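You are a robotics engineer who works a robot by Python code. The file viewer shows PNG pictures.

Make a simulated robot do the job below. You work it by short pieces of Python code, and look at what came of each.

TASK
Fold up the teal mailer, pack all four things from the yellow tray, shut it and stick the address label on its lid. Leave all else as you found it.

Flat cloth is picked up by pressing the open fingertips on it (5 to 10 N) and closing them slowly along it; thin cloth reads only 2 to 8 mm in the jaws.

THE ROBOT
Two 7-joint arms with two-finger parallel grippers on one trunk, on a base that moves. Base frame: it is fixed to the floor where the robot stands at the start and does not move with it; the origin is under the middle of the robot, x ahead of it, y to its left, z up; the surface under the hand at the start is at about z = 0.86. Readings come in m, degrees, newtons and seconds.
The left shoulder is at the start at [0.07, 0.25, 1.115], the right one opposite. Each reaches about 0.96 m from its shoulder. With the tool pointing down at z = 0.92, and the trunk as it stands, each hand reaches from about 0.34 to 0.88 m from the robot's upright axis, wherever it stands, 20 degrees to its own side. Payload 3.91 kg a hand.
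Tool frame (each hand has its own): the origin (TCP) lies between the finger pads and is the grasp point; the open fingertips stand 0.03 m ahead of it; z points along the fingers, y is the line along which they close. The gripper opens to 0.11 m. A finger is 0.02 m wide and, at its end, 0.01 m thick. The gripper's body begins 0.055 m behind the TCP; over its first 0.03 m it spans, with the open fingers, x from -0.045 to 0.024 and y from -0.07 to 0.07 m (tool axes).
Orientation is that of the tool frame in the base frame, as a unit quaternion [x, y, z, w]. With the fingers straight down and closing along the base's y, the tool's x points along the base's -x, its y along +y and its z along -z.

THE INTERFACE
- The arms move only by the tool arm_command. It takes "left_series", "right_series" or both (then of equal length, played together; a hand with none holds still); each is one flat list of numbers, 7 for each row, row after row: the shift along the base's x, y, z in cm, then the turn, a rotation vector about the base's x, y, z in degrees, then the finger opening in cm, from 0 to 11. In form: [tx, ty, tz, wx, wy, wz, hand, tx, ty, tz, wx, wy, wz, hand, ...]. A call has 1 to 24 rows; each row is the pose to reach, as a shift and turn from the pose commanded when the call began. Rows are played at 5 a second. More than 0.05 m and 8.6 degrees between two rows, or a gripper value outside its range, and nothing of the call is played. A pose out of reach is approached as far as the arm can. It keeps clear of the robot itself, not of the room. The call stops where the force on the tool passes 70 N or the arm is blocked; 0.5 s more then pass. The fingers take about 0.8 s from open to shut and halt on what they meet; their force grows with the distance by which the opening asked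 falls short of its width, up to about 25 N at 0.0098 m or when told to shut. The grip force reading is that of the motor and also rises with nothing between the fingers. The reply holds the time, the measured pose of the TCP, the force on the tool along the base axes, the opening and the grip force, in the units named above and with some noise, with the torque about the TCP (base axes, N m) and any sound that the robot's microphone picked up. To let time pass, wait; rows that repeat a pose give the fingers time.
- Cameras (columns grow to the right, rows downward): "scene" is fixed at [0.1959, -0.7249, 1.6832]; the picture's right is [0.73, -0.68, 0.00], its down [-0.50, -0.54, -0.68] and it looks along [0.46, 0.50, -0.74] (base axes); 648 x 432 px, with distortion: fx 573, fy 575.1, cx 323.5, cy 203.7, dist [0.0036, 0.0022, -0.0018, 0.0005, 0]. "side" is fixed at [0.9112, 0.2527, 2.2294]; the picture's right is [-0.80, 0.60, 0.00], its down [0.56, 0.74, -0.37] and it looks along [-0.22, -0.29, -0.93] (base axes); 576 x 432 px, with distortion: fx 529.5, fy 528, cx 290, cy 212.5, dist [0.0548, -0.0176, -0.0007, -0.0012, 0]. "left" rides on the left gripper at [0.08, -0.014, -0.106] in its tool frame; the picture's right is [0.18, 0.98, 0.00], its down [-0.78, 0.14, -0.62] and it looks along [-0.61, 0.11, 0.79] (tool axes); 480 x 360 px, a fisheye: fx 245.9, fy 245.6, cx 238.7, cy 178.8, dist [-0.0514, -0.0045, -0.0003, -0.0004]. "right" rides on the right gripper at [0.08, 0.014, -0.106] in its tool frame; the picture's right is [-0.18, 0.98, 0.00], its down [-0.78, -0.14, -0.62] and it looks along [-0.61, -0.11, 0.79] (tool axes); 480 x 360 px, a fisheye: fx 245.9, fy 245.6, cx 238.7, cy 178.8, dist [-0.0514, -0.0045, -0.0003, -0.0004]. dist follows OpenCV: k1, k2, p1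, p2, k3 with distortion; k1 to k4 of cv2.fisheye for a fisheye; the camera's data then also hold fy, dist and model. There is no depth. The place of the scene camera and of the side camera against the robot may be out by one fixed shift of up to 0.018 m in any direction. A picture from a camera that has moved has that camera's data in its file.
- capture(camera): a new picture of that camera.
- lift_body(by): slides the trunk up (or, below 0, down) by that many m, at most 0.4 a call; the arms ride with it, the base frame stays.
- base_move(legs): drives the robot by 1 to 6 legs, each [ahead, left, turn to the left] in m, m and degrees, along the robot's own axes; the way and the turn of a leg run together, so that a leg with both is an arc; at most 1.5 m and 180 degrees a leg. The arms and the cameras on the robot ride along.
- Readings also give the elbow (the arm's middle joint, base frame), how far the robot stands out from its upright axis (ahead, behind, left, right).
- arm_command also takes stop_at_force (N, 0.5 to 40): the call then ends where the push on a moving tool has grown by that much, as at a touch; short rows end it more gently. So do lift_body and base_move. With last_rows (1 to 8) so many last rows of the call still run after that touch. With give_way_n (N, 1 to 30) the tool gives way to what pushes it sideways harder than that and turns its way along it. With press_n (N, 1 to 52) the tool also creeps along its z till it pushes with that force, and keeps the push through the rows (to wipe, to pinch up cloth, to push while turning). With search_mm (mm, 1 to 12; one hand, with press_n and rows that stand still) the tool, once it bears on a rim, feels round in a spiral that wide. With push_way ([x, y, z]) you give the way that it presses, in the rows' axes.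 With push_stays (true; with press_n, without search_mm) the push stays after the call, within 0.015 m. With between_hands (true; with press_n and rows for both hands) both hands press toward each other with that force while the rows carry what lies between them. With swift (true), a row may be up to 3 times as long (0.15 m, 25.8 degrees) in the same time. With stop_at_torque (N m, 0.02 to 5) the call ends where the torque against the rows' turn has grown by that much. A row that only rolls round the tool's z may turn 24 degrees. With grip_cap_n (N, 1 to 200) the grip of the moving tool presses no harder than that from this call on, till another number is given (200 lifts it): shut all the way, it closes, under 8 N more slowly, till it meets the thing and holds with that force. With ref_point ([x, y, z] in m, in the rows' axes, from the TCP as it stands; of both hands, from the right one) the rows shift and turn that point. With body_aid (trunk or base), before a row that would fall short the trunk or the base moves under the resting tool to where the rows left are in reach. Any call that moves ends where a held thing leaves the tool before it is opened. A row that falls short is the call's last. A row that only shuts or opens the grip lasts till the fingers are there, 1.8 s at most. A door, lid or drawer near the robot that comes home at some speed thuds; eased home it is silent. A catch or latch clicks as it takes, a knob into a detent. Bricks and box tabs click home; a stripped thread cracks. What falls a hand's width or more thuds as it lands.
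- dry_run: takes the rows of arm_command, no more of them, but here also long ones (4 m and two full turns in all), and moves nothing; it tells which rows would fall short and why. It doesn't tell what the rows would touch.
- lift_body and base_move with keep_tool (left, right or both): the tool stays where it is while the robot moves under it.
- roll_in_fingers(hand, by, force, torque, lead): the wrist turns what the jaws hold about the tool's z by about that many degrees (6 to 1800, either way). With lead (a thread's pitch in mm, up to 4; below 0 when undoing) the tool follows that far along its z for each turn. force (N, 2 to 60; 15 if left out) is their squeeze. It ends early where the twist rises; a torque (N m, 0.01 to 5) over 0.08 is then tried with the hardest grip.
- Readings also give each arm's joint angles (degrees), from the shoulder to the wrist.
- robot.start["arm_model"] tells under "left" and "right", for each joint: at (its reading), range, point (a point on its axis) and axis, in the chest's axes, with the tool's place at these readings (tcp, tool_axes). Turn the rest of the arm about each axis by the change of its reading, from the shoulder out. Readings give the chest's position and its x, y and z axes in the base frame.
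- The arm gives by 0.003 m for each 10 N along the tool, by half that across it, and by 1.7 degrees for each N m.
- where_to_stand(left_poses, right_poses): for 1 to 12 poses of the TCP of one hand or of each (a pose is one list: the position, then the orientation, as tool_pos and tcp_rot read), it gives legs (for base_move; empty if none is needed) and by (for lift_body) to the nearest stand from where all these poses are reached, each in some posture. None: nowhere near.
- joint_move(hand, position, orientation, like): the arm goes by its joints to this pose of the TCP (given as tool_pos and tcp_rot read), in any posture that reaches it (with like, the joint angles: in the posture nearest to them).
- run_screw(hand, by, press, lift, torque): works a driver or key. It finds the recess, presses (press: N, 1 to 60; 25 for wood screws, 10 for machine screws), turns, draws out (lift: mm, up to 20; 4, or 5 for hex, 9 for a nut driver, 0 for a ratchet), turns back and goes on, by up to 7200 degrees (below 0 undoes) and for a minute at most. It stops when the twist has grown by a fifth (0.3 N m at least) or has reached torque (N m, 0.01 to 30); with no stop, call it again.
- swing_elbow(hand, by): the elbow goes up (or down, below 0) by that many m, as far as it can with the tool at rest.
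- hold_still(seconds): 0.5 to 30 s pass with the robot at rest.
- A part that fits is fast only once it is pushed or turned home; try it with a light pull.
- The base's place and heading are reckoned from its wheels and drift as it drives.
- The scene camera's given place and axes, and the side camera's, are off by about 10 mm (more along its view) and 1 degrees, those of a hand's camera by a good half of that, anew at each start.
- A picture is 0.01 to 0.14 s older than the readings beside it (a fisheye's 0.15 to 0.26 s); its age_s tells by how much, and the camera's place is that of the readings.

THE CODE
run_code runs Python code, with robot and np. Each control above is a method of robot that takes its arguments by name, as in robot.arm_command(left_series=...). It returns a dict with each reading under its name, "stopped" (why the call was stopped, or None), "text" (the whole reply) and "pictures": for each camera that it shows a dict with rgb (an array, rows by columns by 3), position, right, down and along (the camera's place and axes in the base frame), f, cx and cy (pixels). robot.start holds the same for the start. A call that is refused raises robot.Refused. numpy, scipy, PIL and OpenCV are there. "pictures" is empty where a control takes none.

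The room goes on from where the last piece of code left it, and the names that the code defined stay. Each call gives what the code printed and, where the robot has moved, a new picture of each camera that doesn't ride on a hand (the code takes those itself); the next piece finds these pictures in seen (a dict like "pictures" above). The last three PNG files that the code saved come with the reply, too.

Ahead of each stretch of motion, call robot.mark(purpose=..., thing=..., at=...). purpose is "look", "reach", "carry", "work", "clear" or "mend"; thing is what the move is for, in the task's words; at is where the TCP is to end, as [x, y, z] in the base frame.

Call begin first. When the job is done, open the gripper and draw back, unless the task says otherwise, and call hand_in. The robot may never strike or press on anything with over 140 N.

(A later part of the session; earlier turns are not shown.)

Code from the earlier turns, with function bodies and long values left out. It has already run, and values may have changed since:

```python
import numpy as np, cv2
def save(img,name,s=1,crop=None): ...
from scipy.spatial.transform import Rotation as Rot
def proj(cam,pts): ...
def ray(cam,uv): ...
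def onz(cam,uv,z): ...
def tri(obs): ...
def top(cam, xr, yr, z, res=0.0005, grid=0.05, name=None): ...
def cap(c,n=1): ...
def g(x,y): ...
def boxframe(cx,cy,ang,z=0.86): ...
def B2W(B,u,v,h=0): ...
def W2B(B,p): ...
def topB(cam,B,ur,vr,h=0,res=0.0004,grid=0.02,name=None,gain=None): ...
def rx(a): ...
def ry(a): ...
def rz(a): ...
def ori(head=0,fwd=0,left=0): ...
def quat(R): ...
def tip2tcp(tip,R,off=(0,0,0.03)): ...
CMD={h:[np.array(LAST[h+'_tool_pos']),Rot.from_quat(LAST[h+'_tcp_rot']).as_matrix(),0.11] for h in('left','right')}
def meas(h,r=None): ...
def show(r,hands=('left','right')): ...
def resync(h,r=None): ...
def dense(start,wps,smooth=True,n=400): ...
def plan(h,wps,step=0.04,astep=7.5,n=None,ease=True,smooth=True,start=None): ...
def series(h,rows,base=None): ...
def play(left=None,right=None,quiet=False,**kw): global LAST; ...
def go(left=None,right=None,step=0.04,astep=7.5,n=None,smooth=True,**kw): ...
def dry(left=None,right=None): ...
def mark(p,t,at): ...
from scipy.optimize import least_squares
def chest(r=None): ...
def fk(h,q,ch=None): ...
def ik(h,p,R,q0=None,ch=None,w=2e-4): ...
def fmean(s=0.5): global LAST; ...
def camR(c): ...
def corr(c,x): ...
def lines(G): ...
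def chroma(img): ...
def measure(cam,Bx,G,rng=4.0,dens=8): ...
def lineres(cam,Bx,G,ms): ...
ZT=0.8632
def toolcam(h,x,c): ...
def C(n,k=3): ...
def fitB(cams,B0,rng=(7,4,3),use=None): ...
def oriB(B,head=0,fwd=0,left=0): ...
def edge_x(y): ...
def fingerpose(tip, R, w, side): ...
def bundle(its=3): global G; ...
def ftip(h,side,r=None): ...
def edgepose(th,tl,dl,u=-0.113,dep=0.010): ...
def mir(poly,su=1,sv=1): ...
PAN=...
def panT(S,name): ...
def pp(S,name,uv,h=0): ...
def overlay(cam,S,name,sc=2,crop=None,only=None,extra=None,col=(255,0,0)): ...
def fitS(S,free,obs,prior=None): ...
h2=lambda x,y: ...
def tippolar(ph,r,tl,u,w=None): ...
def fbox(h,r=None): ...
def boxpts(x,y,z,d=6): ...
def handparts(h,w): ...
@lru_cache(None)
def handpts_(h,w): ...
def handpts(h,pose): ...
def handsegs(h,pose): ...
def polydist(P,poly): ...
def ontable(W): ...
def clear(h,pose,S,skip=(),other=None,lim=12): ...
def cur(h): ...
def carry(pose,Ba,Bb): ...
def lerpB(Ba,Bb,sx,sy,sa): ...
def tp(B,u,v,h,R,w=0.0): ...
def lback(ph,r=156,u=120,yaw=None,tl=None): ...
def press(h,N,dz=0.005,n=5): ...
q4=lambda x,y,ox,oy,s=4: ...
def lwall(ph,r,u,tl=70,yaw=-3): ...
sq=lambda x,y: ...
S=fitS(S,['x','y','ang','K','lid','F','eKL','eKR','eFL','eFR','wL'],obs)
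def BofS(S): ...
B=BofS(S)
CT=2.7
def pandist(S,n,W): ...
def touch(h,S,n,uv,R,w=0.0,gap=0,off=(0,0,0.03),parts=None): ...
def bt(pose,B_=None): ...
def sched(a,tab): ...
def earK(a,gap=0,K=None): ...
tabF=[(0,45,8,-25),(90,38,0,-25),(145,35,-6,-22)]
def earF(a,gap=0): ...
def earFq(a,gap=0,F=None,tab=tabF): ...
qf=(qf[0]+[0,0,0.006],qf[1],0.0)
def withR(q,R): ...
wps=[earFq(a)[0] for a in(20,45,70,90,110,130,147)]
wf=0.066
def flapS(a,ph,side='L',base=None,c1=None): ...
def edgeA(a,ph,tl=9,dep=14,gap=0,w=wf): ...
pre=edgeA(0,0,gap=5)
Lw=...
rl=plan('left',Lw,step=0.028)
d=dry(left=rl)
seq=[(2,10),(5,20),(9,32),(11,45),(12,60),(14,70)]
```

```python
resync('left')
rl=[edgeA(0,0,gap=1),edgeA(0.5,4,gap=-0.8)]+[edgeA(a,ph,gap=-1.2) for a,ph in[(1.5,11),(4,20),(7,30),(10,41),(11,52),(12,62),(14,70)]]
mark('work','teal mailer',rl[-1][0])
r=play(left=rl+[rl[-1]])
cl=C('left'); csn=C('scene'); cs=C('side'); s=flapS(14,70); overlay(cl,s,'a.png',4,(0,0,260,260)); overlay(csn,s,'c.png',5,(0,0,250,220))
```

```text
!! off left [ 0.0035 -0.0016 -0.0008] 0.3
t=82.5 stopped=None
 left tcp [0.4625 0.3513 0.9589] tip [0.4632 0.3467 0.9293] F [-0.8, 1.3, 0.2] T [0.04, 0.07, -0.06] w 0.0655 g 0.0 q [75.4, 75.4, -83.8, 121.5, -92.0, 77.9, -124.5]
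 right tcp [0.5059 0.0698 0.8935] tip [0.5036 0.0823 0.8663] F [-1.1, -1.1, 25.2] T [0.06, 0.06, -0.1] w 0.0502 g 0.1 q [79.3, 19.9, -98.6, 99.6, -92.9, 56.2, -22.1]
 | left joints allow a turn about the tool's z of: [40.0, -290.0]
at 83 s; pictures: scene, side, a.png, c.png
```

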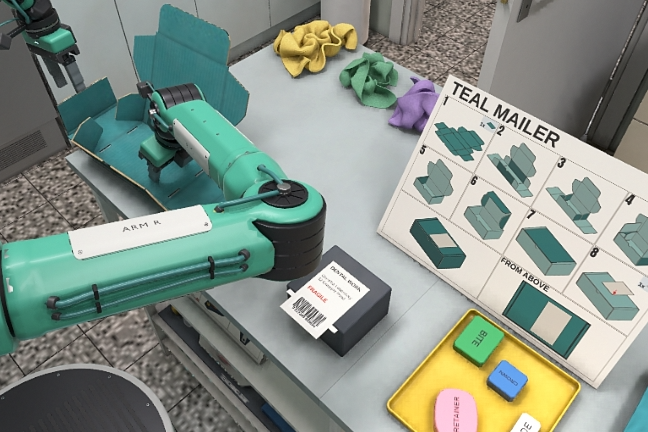

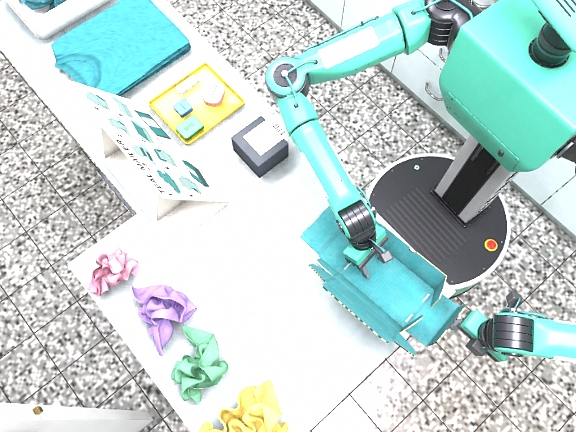

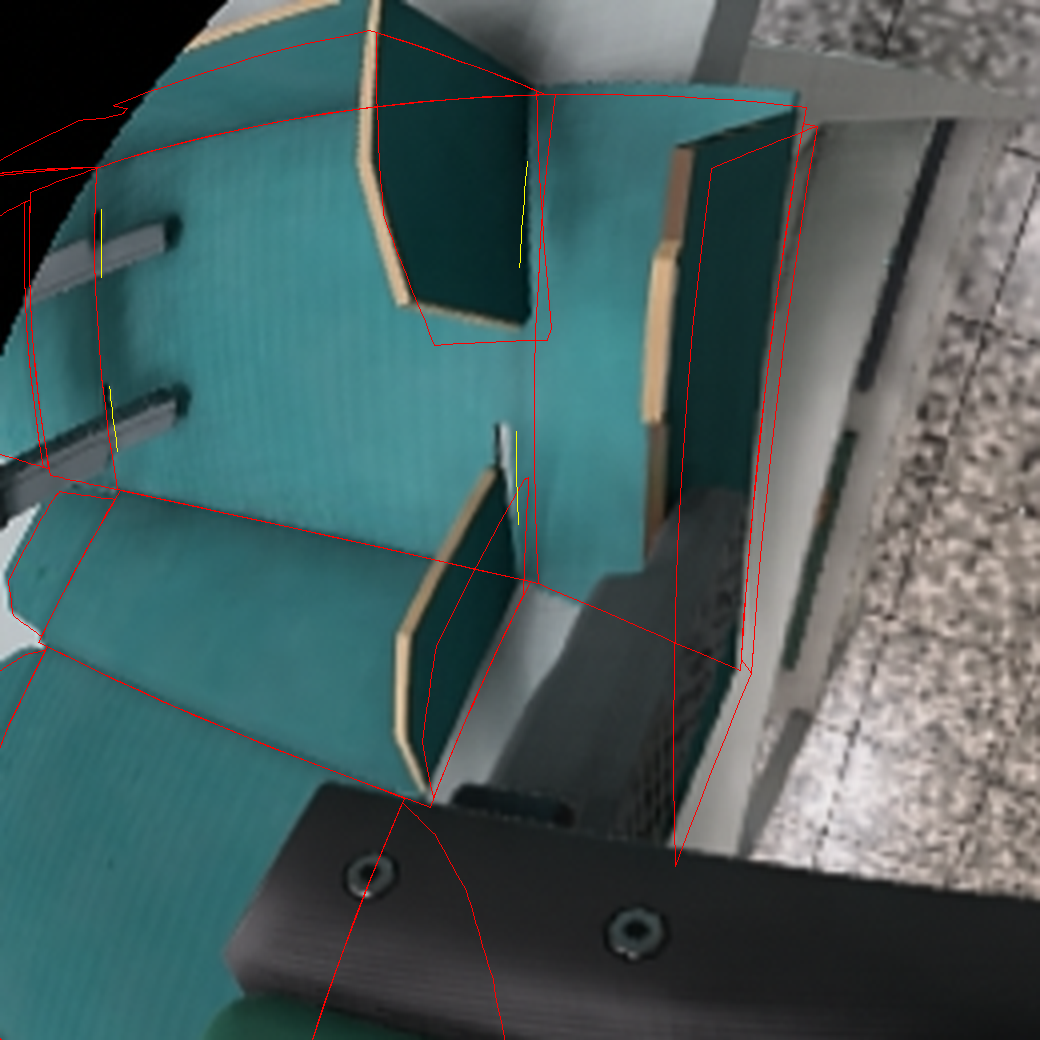

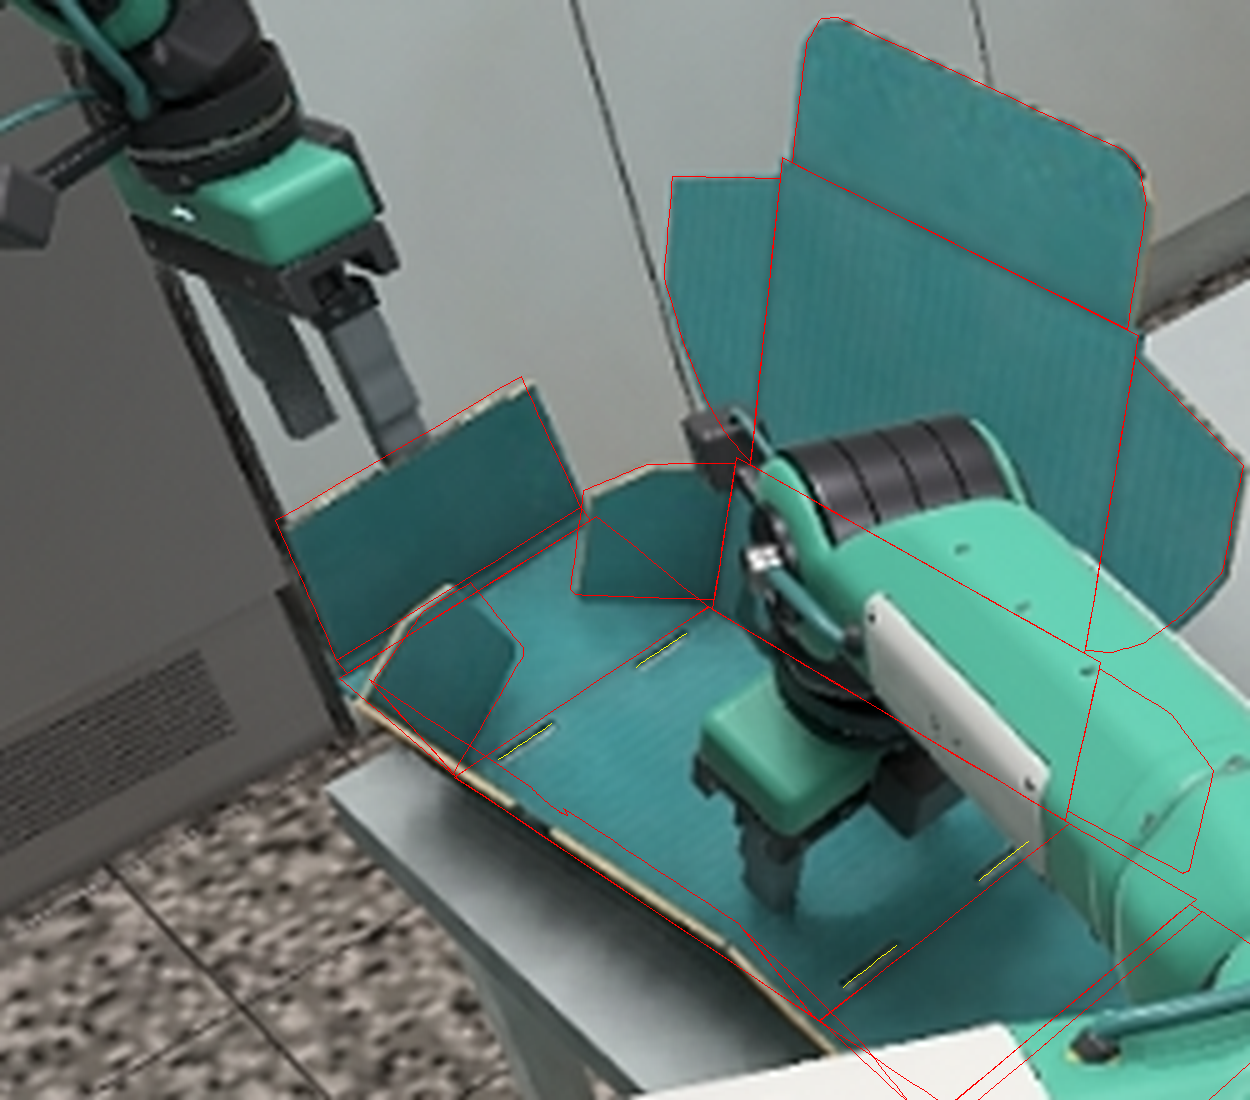

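```python
c4=lambda x,y:q4(x,y,0,0)
s=fitS(flapS(14,72),['x','y','F','eFL','K','eKL','oL','iL'],[(cl,'eFL',(166.6,-116),c4(402,303)),(cl,'eFL',(142,-129),c4(361,167)),(cl,'eFL',(166.6,-73),c4(520,326)),(cl,'eKL',(166.6,116),c4(398,632)),(cl,'eKL',(166.6,73),c4(492,466)),(cl,'K',(105,134.6),c4(425,800)),(cl,'base',(101.9,22),c4(502,424)),(cl,'oL',(176,-66),c4(797,92)),(cl,'oL',(107.6,-66),c4(530,82)),(cl,'iL',(249,-59.5),c4(677,150))])
resync('left')
def faceA(a,ph,r_,tl,w=wf,gap=0,c1=None):
    s=flapS(a,ph,c1=c1); R=oriB(B,0,0,-tl)
    return touch('left',s,'iL',(182.5+r_,0),R,w,gap=gap,off=(0,-w/2-0.005,0.03),parts=('tip-','fin-'))
seq=[(13,73,45,15),(14,74,33,21),(20,75,31,22),(29,76,31,22),(40,77,33,21),(52,78,36,20),(64,79,40,19),(75,80,43,18),(84,82,45,18),(89,85,46,18)]
rl=[faceA(*q) for q in seq]
for q,p_ in zip(seq,rl): print(q,(W2B(B,p_[0]+p_[1]@[0,-wf/2,0.03])*1000).round(0),clear('left',p_,flapS(*q[:2]),skip=(('tip-','iL'),('fin-','iL')),lim=8,other=cur('right')))
d=dry(left=rl)
```

```text
{'x': 0.4985, 'y': 0.1212, 'F': 69.2, 'eFL': 72.0, 'K': 61.5, 'eKL': 75.1, 'oL': 10.7, 'iL': 40.2} res [0.2 0.3 0.5 0.2 0.5 0.2 0.6 0.2 0.7 0.  2.  0.5 0.  0.4 0.2 1.  2.6 1.2
 0.  0.6]
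(13, 73, 45, 15) [194.  -0.  63.] []
(14, 74, 33, 21) [191.   0.  53.] []
(20, 75, 31, 22) [184.   0.  59.] []
(29, 76, 31, 22) [173.   0.  69.] []
(40, 77, 33, 21) [156.  -0.  81.] []
(52, 78, 36, 20) [135.  -0.  90.] []
(64, 79, 40, 19) [111.   0.  94.] []
(75, 80, 43, 18) [90. -0. 92.] []
(84, 82, 45, 18) [73. -0. 86.] []
(89, 85, 46, 18) [64. -0. 80.] []
every row is in reach
at 83 s; pictures: scene, side
```

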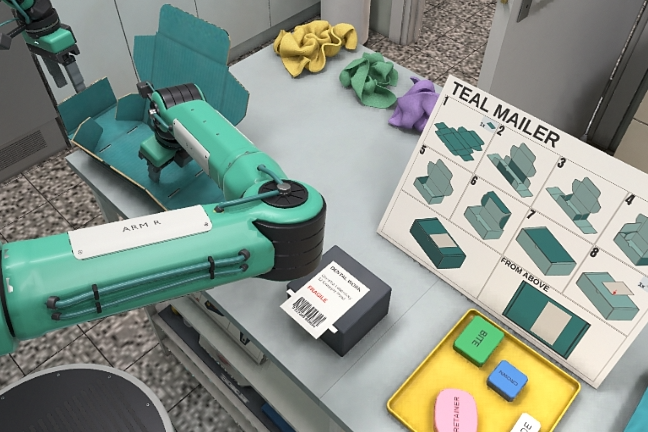

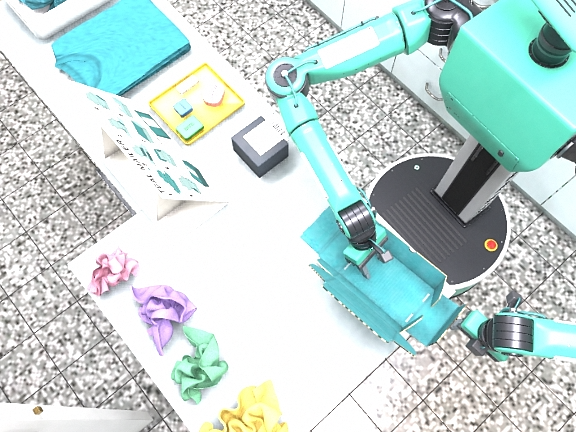

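```python
S.update(F=69,K=61.5,eKL=74)
mark('work','teal mailer',rl[-1][0])
r=play(left=rl+[rl[-1]])
cl=C('left'); csn=C('scene'); cs=C('side'); cr=C('right'); s=flapS(89,85); s.update(eKL=90,eFL=90); overlay(cl,s,'a.png',2); overlay(csn,s,'c.png',5,(0,0,250,220));  overlay(cs,None,'b.png',8,(360,250,480,370))
```

```text
!! off left [-0.0011  0.002   0.0027] 0.8
t=85.0 stopped=None
 left tcp [0.4802 0.2308 0.9645] tip [0.4822 0.2214 0.9361] F [1.1, 0.6, 4.9] T [-0.22, -0.05, 0.07] w 0.0663 g 0.7 q [74.8, 63.1, -83.4, 122.9, -93.4, 70.3, -111.2]
 right tcp [0.5059 0.0698 0.8935] tip [0.5036 0.0823 0.8663] F [-1.1, -0.1, 25.6] T [0.06, 0.1, -0.04] w 0.0502 g 0.0 q [79.2, 19.8, -98.7, 99.5, -93.0, 56.1, -22.1]
 | left joints allow a turn about the tool's z of: [60.0, -280.0]
at 85 s; pictures: scene, side, a.png, c.png, b.png
```

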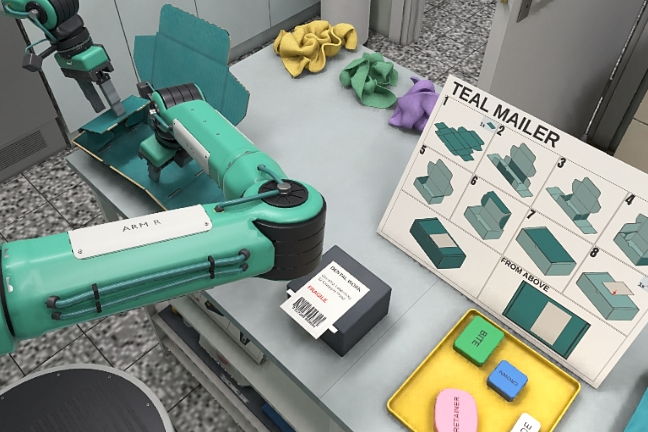

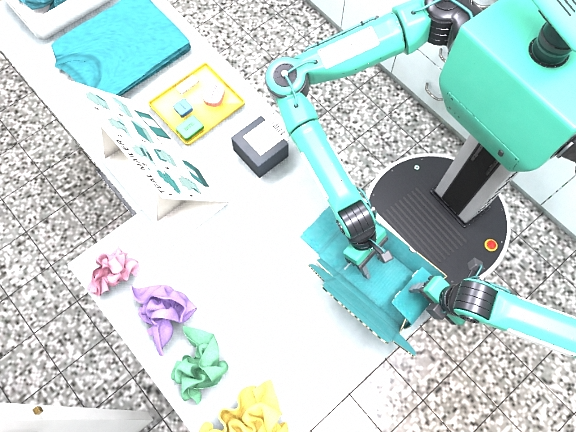

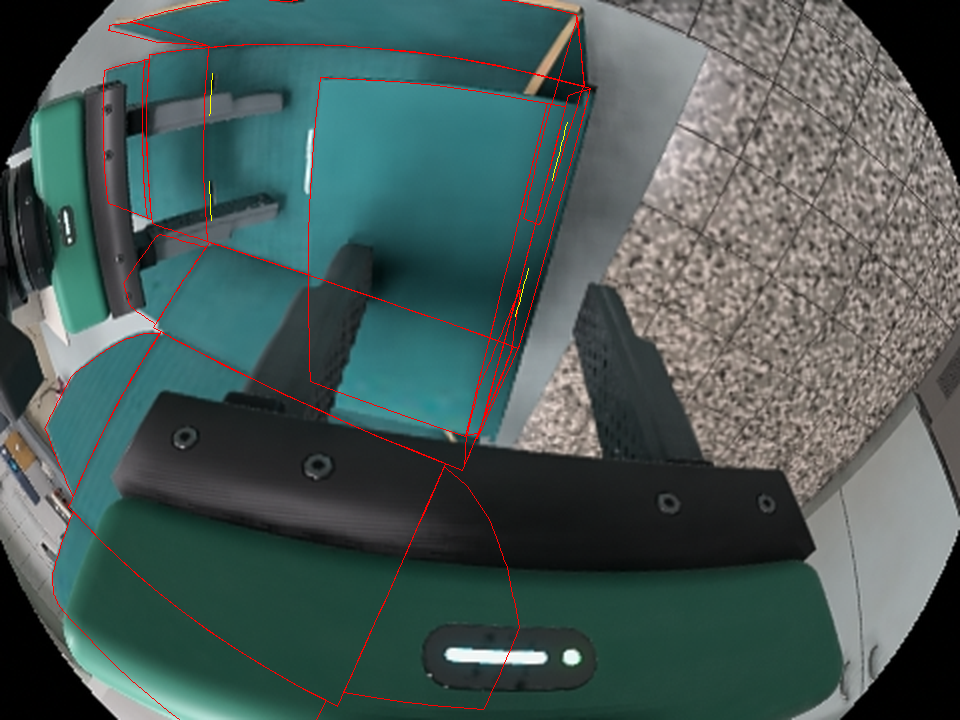

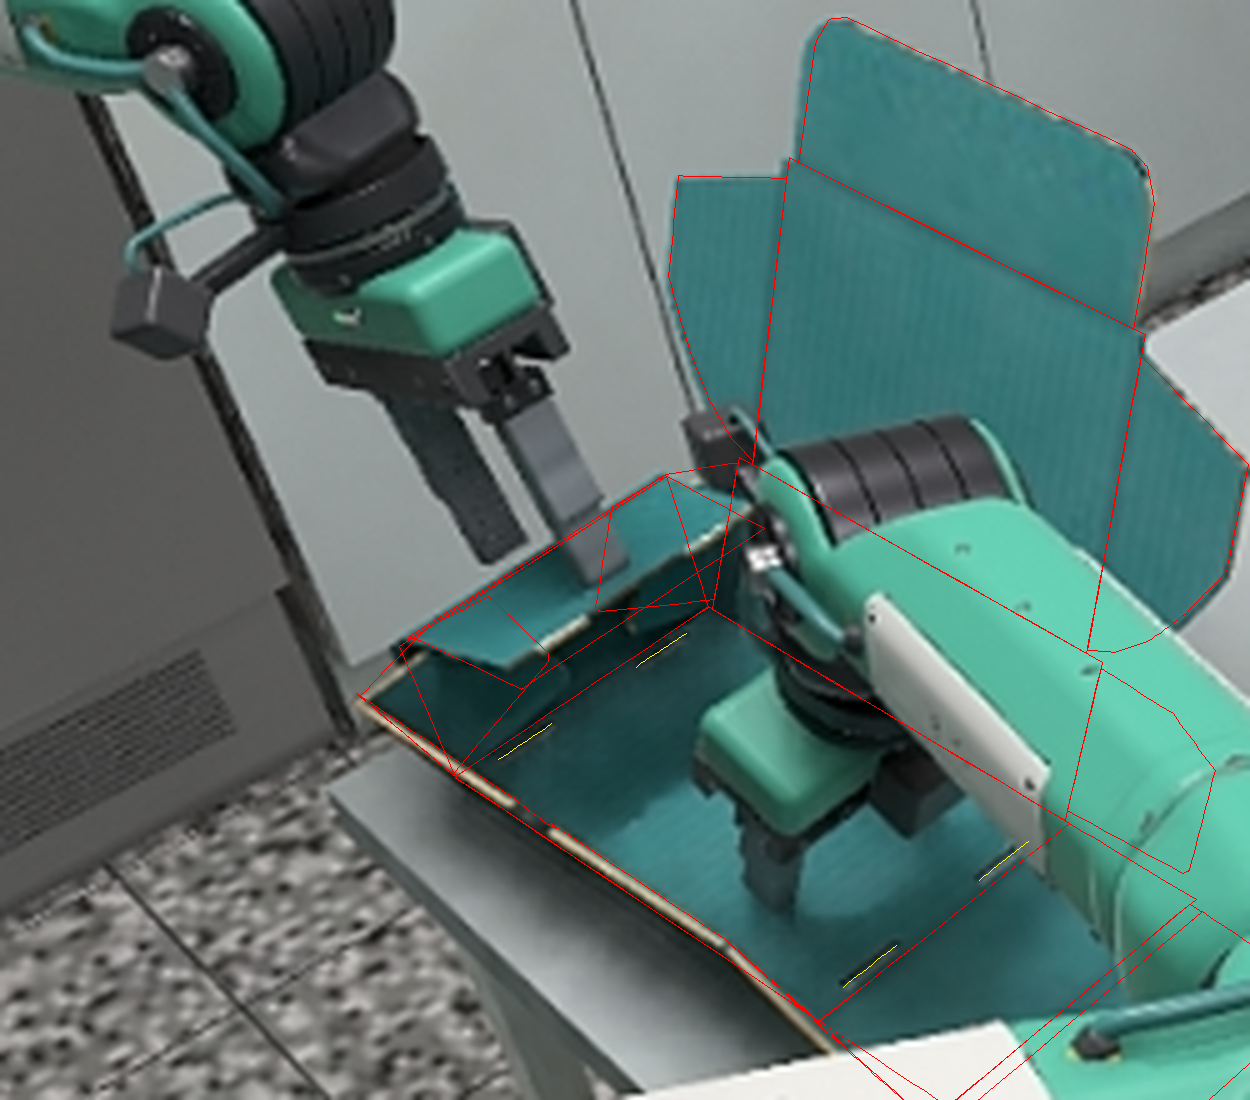

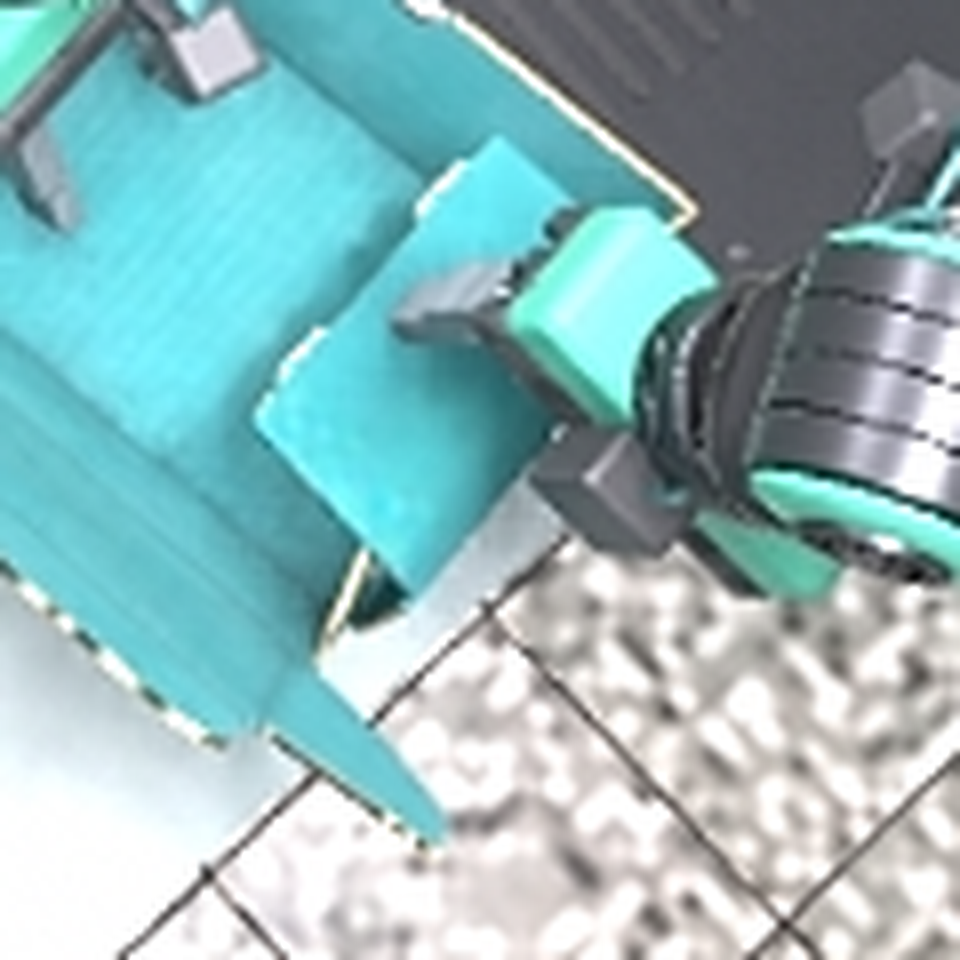

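```python
cl=C('left',5)
save(cl['rgb'],'a.png',8,(220,0,330,90)); save(cl['rgb'],'b.png',8,(180,160,290,250))
cr=C('right',4); save(cr['rgb'],'c.png',2)
```

```text
at 85 s; pictures: a.png, b.png, c.png
```

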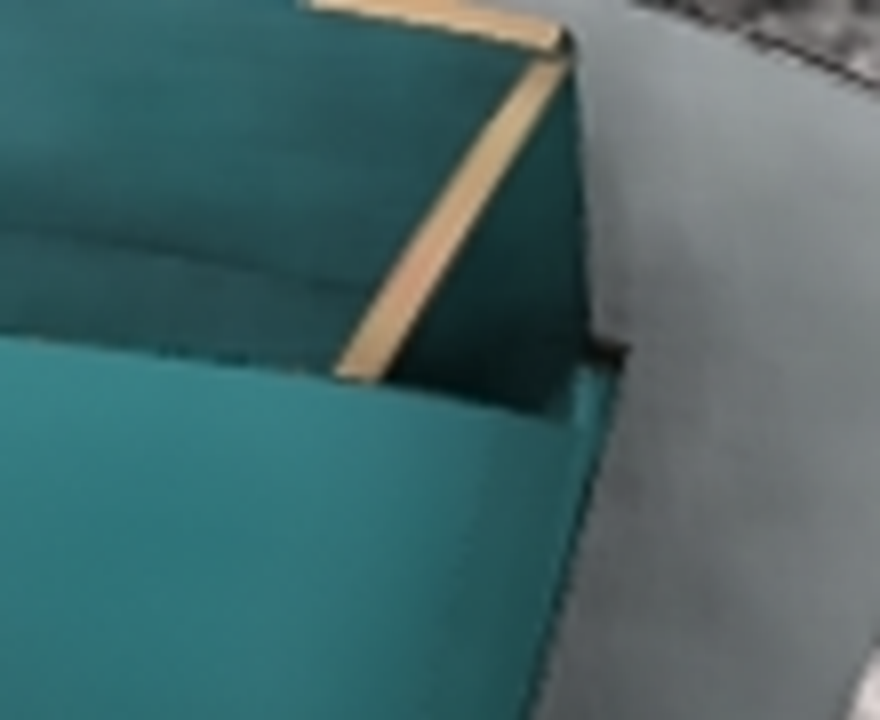

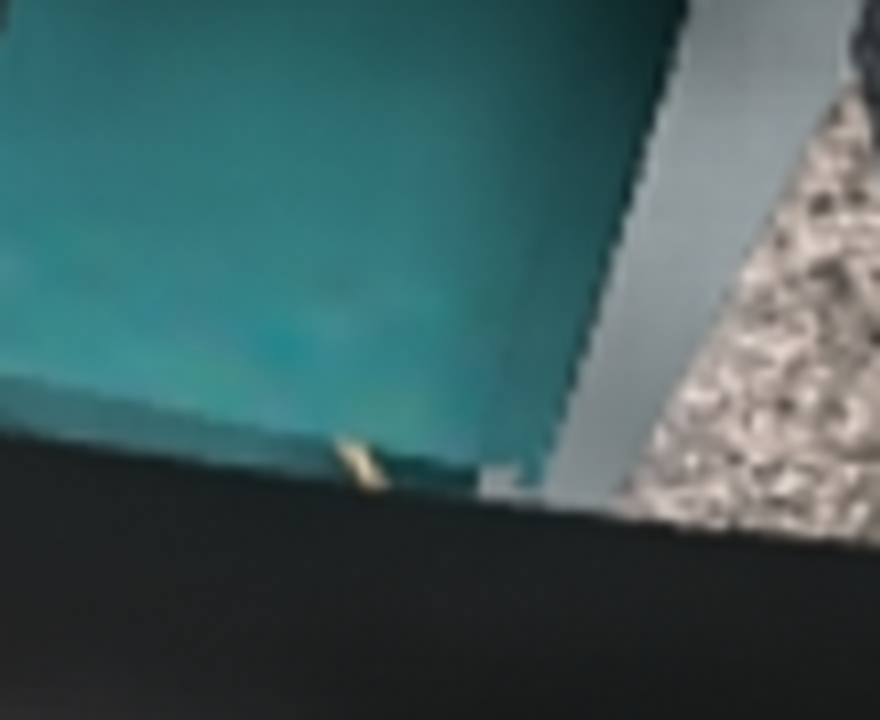

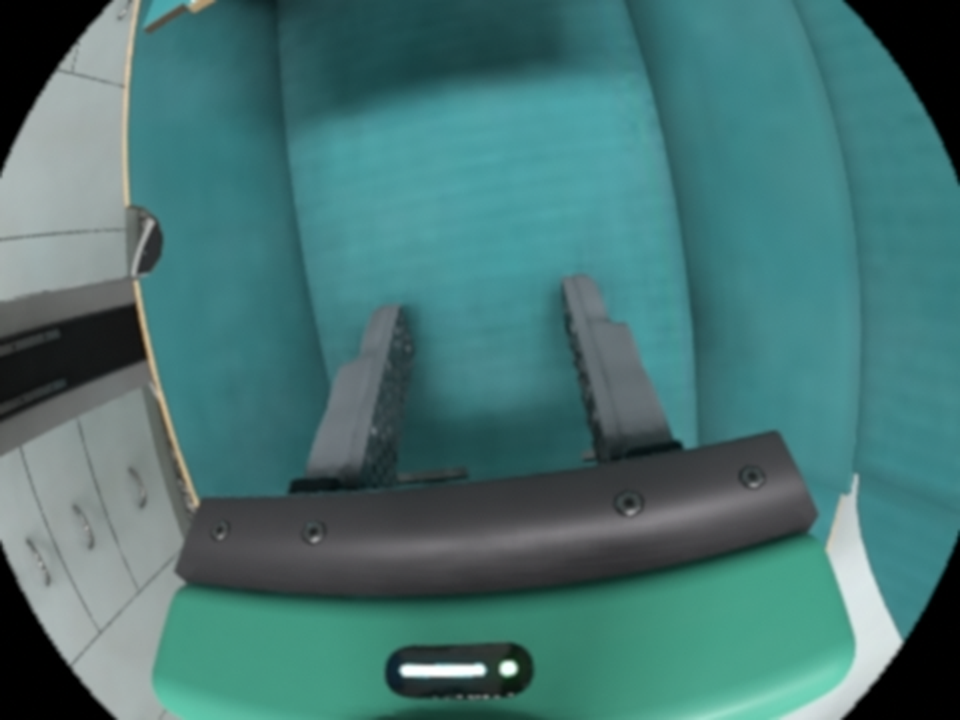

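```python
TH=CT/1000
def panT(S,name):
    par,hp,d,_=PAN[name]
    T=np.eye(4)
    if par is None:
        T[:3,:3]=rz(S['ang'])@rx(S.get('roll',0))@ry(S.get('pitch',0)); T[:3,3]=[S['x'],S['y'],ZT+S.get('z',0)]; return T
    dd=np.array([d[1],d[0],0.]); ax=np.cross(dd,[0,0,1.]); R=Rot.from_rotvec(ax*np.radians(S.get(name,0))).as_matrix()
    p=np.array([hp[1]/1000,hp[0]/1000,-TH/2]); T[:3,:3]=R; T[:3,3]=p-R@p
    return panT(S,par)@T
def fitS(S,free,obs,prior=None):
    def f(x):
        s=dict(S); s.update(zip(free,x))
        r=[(proj(o[0],pp(s,o[1],o[2][:2],h=o[2][2] if len(o[2])>2 else 0))[0]-np.array(o[3])) for o in obs]
        return np.concatenate(r+[[(s[k]-m)/sd for k,(m,sd) in (prior or {}).items()]])
    r=least_squares(f,[S.get(k,0) for k in free],x_scale=[0.001 if k in('x','y','z') else 1 for k in free],loss='soft_l1')
    s=dict(S); s.update(zip(free,map(float,r.x))); print({k:round(s[k],4 if k in 'xyz' else 1) for k in free},'res',np.abs(r.fun).round(1)); return s
a8=lambda x,y:q4(x,y,220,0,8); b8=lambda x,y:q4(x,y,180,160,8)
obs=[(cl,'F',(105,-134.2),a8(555,52)),(cl,'oL',(176,-66,-2.7),a8(628,347)),(cl,'iL',(249,-59.5,-2.7),h2(321,78)),(cl,'sL',(179,62.5,-2.7),b8(520,466)),(cl,'K',(-105,134.6),h2(157,330)),(cl,'F',(10,-134.2),h2(305,1)),(cl,'base',(-105,-66.1),h2(207,46)),(cl,'base',(-105,66.1),h2(207,243)),
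(cl,'iL',(252,-48,-2.7),h2(309,130)),(cl,'iL',(252,-22,-2.7),h2(305,192))]
sL=fitS(dict(flapS(87,82),eFL=115,eKL=112),['x','y','ang','F','K','oL','sL','iL'],obs,prior={'sL':(42,10),'ang':(10.2,0.5)})
overlay(cl,sL,'a.png',2)
print(W2B(BofS(sL),ftip('left',-1))*1000,W2B(B,ftip('left',-1))*1000)
print(W2B(BofS(sL),pp(sL,'F',[(105,-134.2),(105,-120)],h=-2.7))*1000, W2B(BofS(sL),pp(sL,'oL',[(176,-66),(160,-66)],h=-2.7))*1000)
```

```text
{'x': 0.4984, 'y': 0.1266, 'ang': 10.6, 'F': 69.3, 'K': 58.6, 'oL': 85.2, 'sL': 47.3, 'iL': 34.0} res [0.1 0.5 1.5 4.1 0.8 0.6 0.6 0.2 0.5 0.6 3.5 4.6 2.5 0.3 2.1 0.2 0.  7.9
 0.5 2.2 0.5 0.9]
[64.74810652  1.22917276 83.47677482] [65.66953744 -0.44354738 83.47677482]
[[105.         -91.45680873  61.86759843]
 [105.         -86.4327762   48.58606625]] [[114.62232042 -66.          66.70196188]
 [113.29437231 -66.          50.7571648 ]]
at 85 s; pictures: a.png
```

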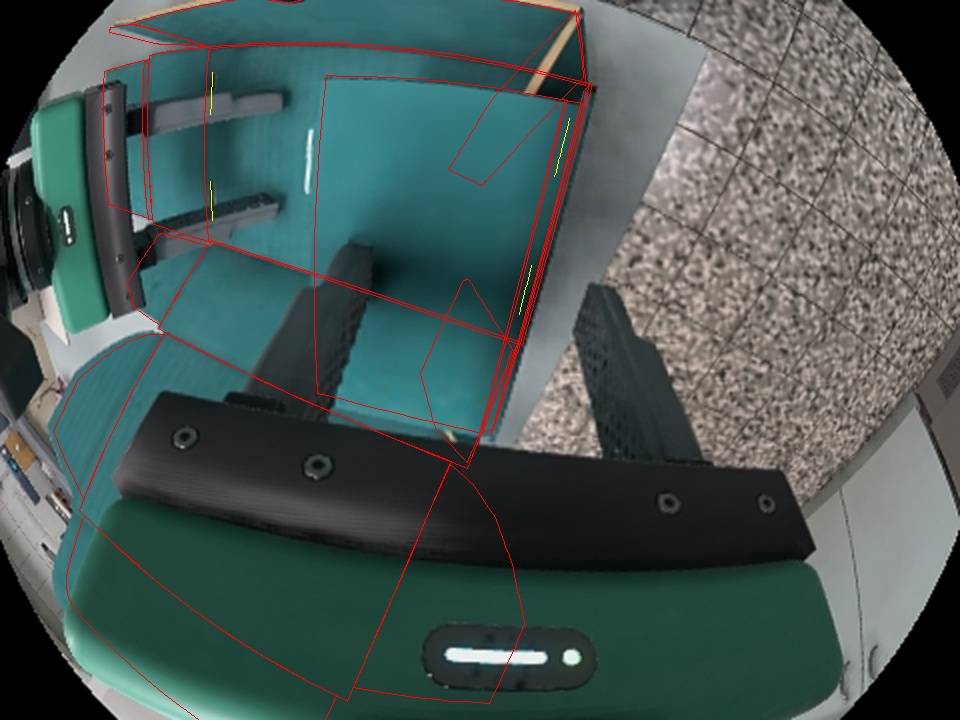

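```python
S.update(F=69.3,K=60,eFL=105,eKL=105); BL=BofS(sL)
def AB(A,bear,rad,zB,B_=None):
    """left hand: inner tip edge of finger '-' at A (mm, box frame), of finger '+' at a bearing (deg from +u towards the front), radius and height"""
    B_=B_ or BL; dz=A[2]-zB; w=np.hypot(rad,dz)/1000; tau=np.degrees(np.arctan2(dz,rad))
    R=rz(B_['ang']+bear)@ori(0,0,-tau)
    return (tip2tcp(B2W(B_,*(np.array(A)/1000)),R,(0,-w/2,0.03)),R,w)
resync('left'); A0=W2B(BL,ftip('left',-1))*1000; print(A0)
spec=[(8,68,62,0.5,0),(16,76,60,1.5,0),(24,85,58,2,0),(32,93,57,2.5,0),(40,100,56,3,0),(48,104,55,3.5,0),(56,105,55,3.5,0),(62,105,55,3.5,0),(65,104,54,3.5,0),(64,97,49,3.5,0),(62,90,47,3.5,0),(60,85,46,3.5,-1.5),(58,82,46,3.5,-3)]
rl=[AB(A0+[du,0,dz],b,r_,zb) for b,r_,zb,dz,du in spec]
sc=dict(sL,eFL=105,eKL=105)
for q,p_ in zip(spec,rl): print(q,round(p_[2],4),(W2B(BL,p_[0]+p_[1]@[0,p_[2]/2,0.03])*1000).round(0),clear('left',p_,sc,skip=(('tip-','iL'),),lim=7,other=cur('right')))
d=dry(left=rl)
```

```text
[64.74810652  1.22917276 83.47677482]
(8, 68, 62, 0.5, 0) 0.0715 [132.  -8.  62.] []
(16, 76, 60, 1.5, 0) 0.08 [138. -20.  60.] []
(24, 85, 58, 2, 0) 0.0893 [142. -33.  58.] []
(32, 93, 57, 2.5, 0) 0.0974 [144. -48.  57.] []
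(40, 100, 56, 3, 0) 0.1045 [141. -63.  56.] []
(48, 104, 55, 3.5, 0) 0.1088 [134. -76.  55.] []
(56, 105, 55, 3.5, 0) 0.1098 [123. -86.  55.] []
(62, 105, 55, 3.5, 0) 0.1098 [114. -91.  55.] ['tip+/F 7']
(65, 104, 54, 3.5, 0) 0.1091 [109. -93.  54.] ['tip+/F 6', 'tip+/eFL 6']
(64, 97, 49, 3.5, 0) 0.1042 [107. -86.  49.] ['tip+/F 1', 'tip+/eFL 1']
(62, 90, 47, 3.5, 0) 0.0985 [107. -78.  47.] ['tip+/F 0', 'tip+/eFL 0', 'fin+/F 5', 'fin+/eFL 6']
(60, 85, 46, 3.5, -1.5) 0.0944 [106. -72.  46.] ['tip+/F 0', 'tip+/eFL 0', 'tip+/oL 2', 'fin+/F 1', 'fin+/eFL 3']
(58, 82, 46, 3.5, -3) 0.0917 [105. -68.  46.] ['tip+/F 0', 'tip+/eFL 0', 'tip+/oL 1', 'fin+/F 2', 'fin+/eFL 2']
every row is in reach
at 85 s; pictures: scene, side
```

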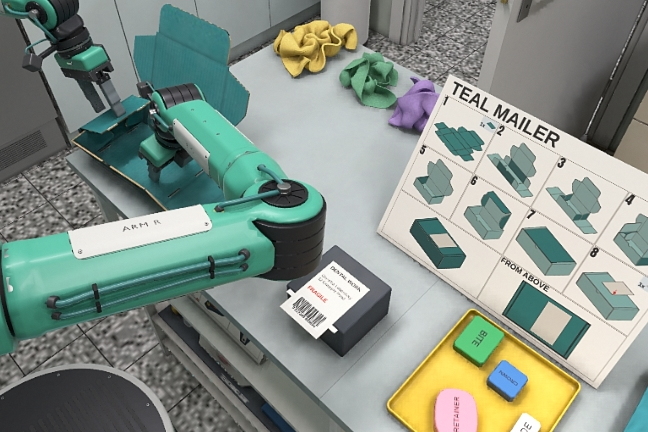

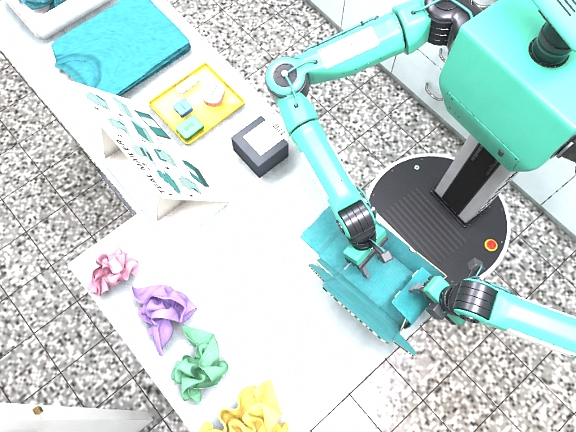

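```python
def ABw(A,bear,w,tau,B_=None):
    B_=B_ or BL; R=rz(B_['ang']+bear)@ori(0,0,-tau)
    return (tip2tcp(B2W(B_,*(np.array(A)/1000)),R,(0,-w/2000,0.03)),R,w/1000)
CMD['left'][0]=CMD['left'][0]-np.array([0,0.001,0.002])
spec=[(8,72,18,0.5,0),(16,80,18,1,0),(24,89,18,1.5,0),(32,97,17.5,2,0),(40,104,17,2.5,0),(48,110,17,3,0),(56,110,17,3,0),(62,110,17,3,0),(65,110,18,3,0),(64,104,21,3,0),(62,99,24,3,0),(60,95,25.5,3,-1.5),(58,91.5,26.5,3,-3)]
rl=[ABw(A0+[du,0,dz],b,w,t) for b,w,t,dz,du in spec]
mark('work','teal mailer',rl[-1][0])
r=play(left=rl+[rl[-1]])
print(W2B(BL,ftip('left',-1))*1000,W2B(BL,ftip('left',1))*1000)
cl=C('left'); csn=C('scene'); cs=C('side'); s=dict(sL,F=89,oL=90,eFL=90,eKL=105); overlay(cl,s,'a.png',2); overlay(csn,None,'c.png',6,(20,50,220,220));  overlay(cl,None,'b.png',2)
```

```text
!! off left [-0.0023  0.0005  0.002 ] 0.8
t=88.0 stopped=None
 left tcp [0.4354 0.2078 0.9581] tip [0.4475 0.2029 0.9311] F [-5.0, 1.8, 1.9] T [-0.02, 0.12, 0.08] w 0.0920 g 1.8 q [69.9, 62.3, -85.1, 140.6, -127.9, 75.1, -30.0]
 right tcp [0.5059 0.0699 0.8936] tip [0.5036 0.0824 0.8664] F [-0.6, -0.2, 25.4] T [0.04, 0.08, -0.06] w 0.0502 g 0.0 q [79.4, 19.9, -98.6, 99.5, -92.8, 56.3, -22.2]
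 | left joints allow a turn about the tool's z of: [150.0, -240.0]
[62.62591686 -0.73105163 87.94242947] [106.14924889 -71.17719816  47.8542765 ]
at 88 s; pictures: scene, side, a.png, c.png, b.png
```

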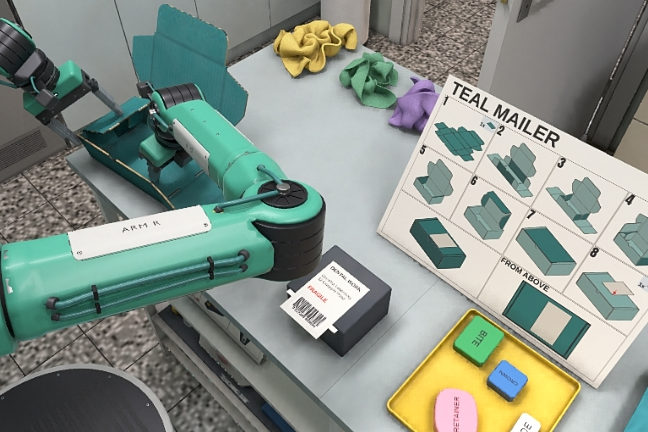

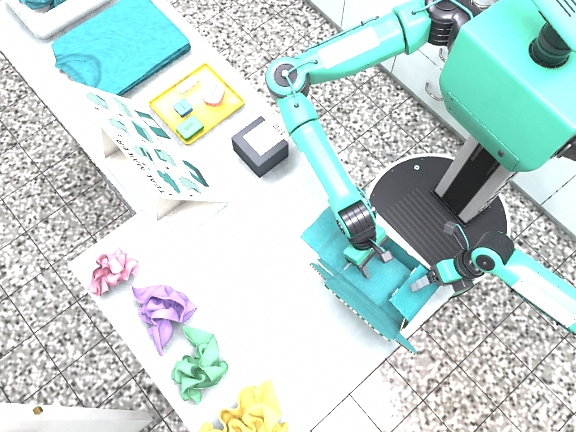

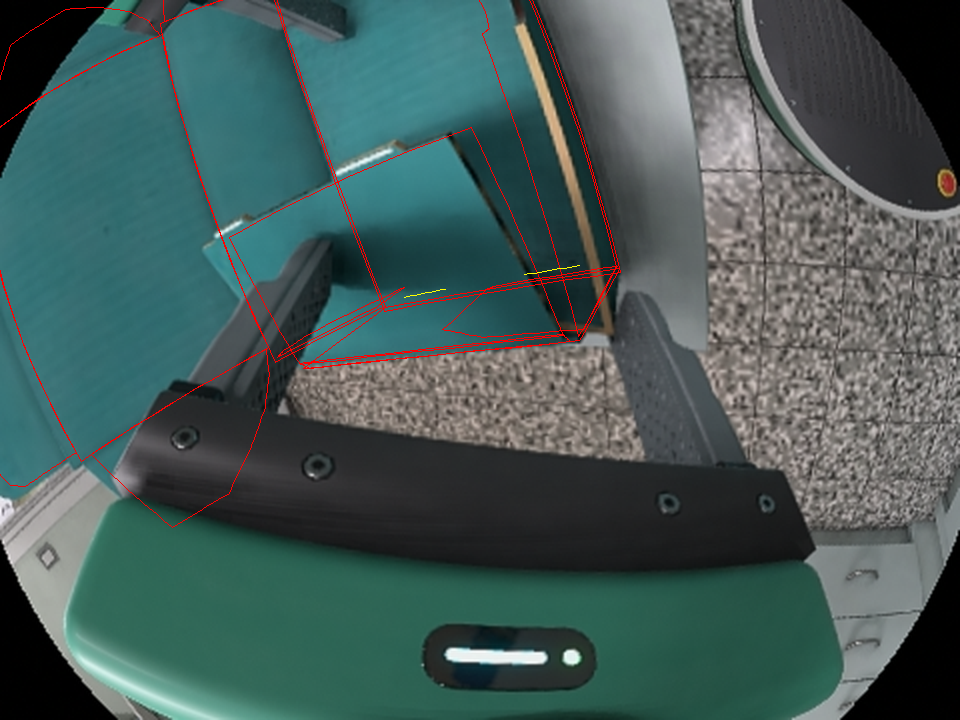

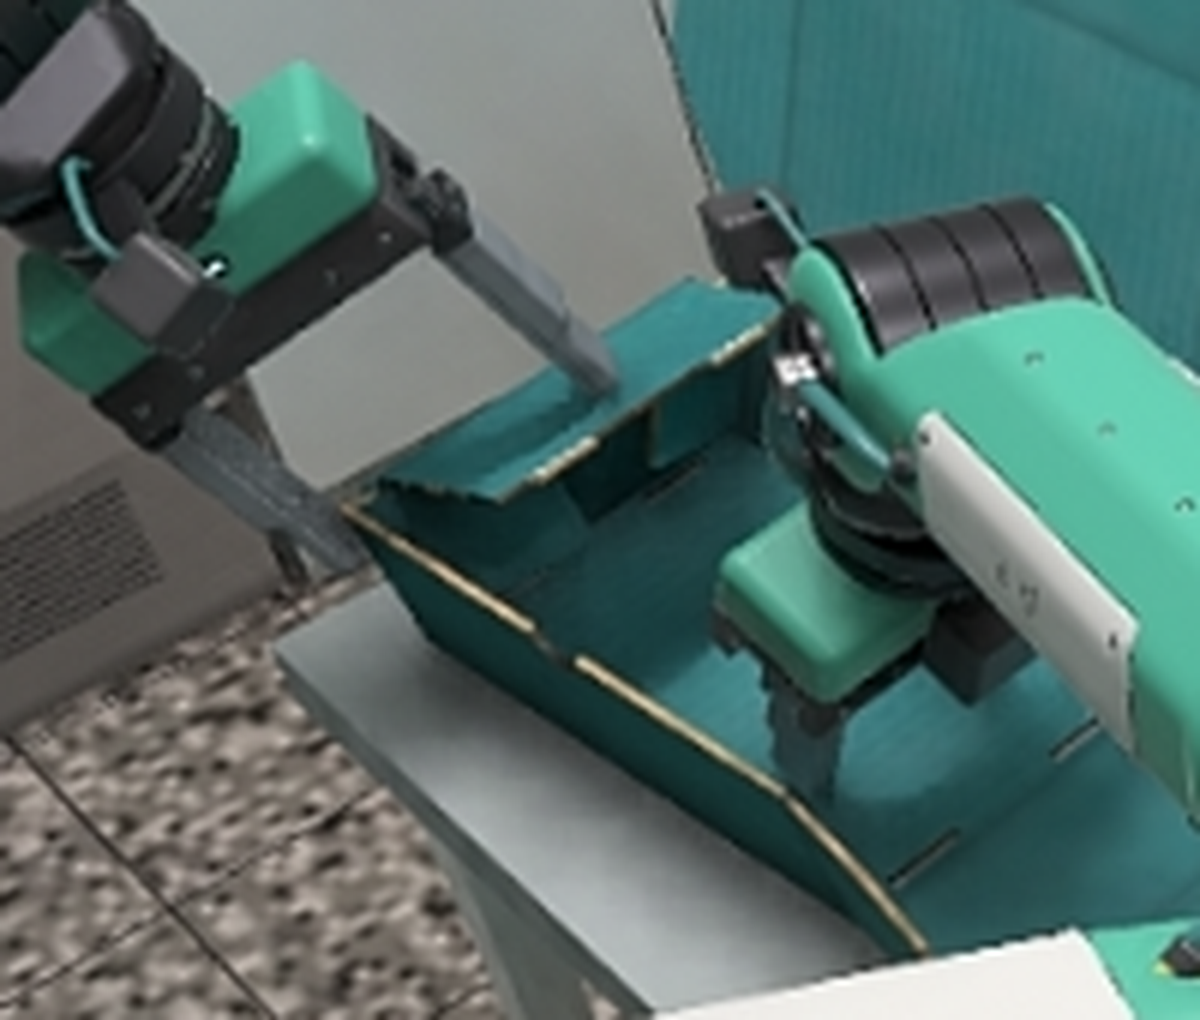

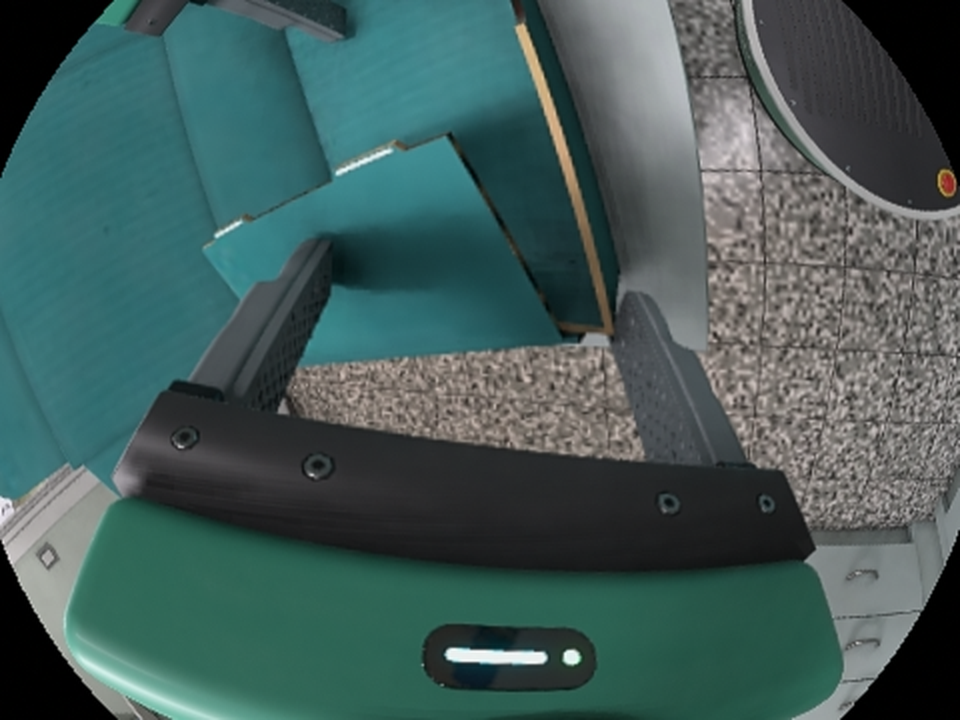

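```python
cl=C('left',5); cr=C('right',4); csn=C('scene',6); cs=C('side',4)
save(cl['rgb'],'a.png',10,(240,110,340,200))
a10=lambda x,y:q4(x,y,240,110,10)
s6=lambda x,y:q4(x,y,20,50,6)
obs=[(csn,'base',(-101.9,-49),s6(893,888)),(csn,'base',(-101.9,-22),s6(958,831)),(csn,'base',(-101.9,22),s6(1053,760)),(csn,'base',(101.9,22),s6(645,499)),(csn,'F',(105,-66.1,-2.7),s6(430,640)),(csn,'F',(105,-134.2,-1.3),s6(343,508)),(csn,'F',(-105,-134.2,-1.3),s6(790,795)),(csn,'F',(10,-134.2,-1.3),s6(533,628))]
s=fitS(dict(sL,F=84),['x','y','ang','F'],obs)
overlay(cs,s,'b.png',6,(290,200,470,370),only=['base','F','oR','iR','eFR']); overlay(cr,s,'c.png',2,only=['base','F','K'])
```

```text
{'x': 0.4999, 'y': 0.1254, 'ang': 10.2, 'F': 81.2} res [0.1 0.4 0.2 0.7 0.6 0.6 0.1 0.4 0.  0.4 0.  0.6 0.6 0.1 0.3 0.3]
at 88 s; pictures: a.png, b.png, c.png
```

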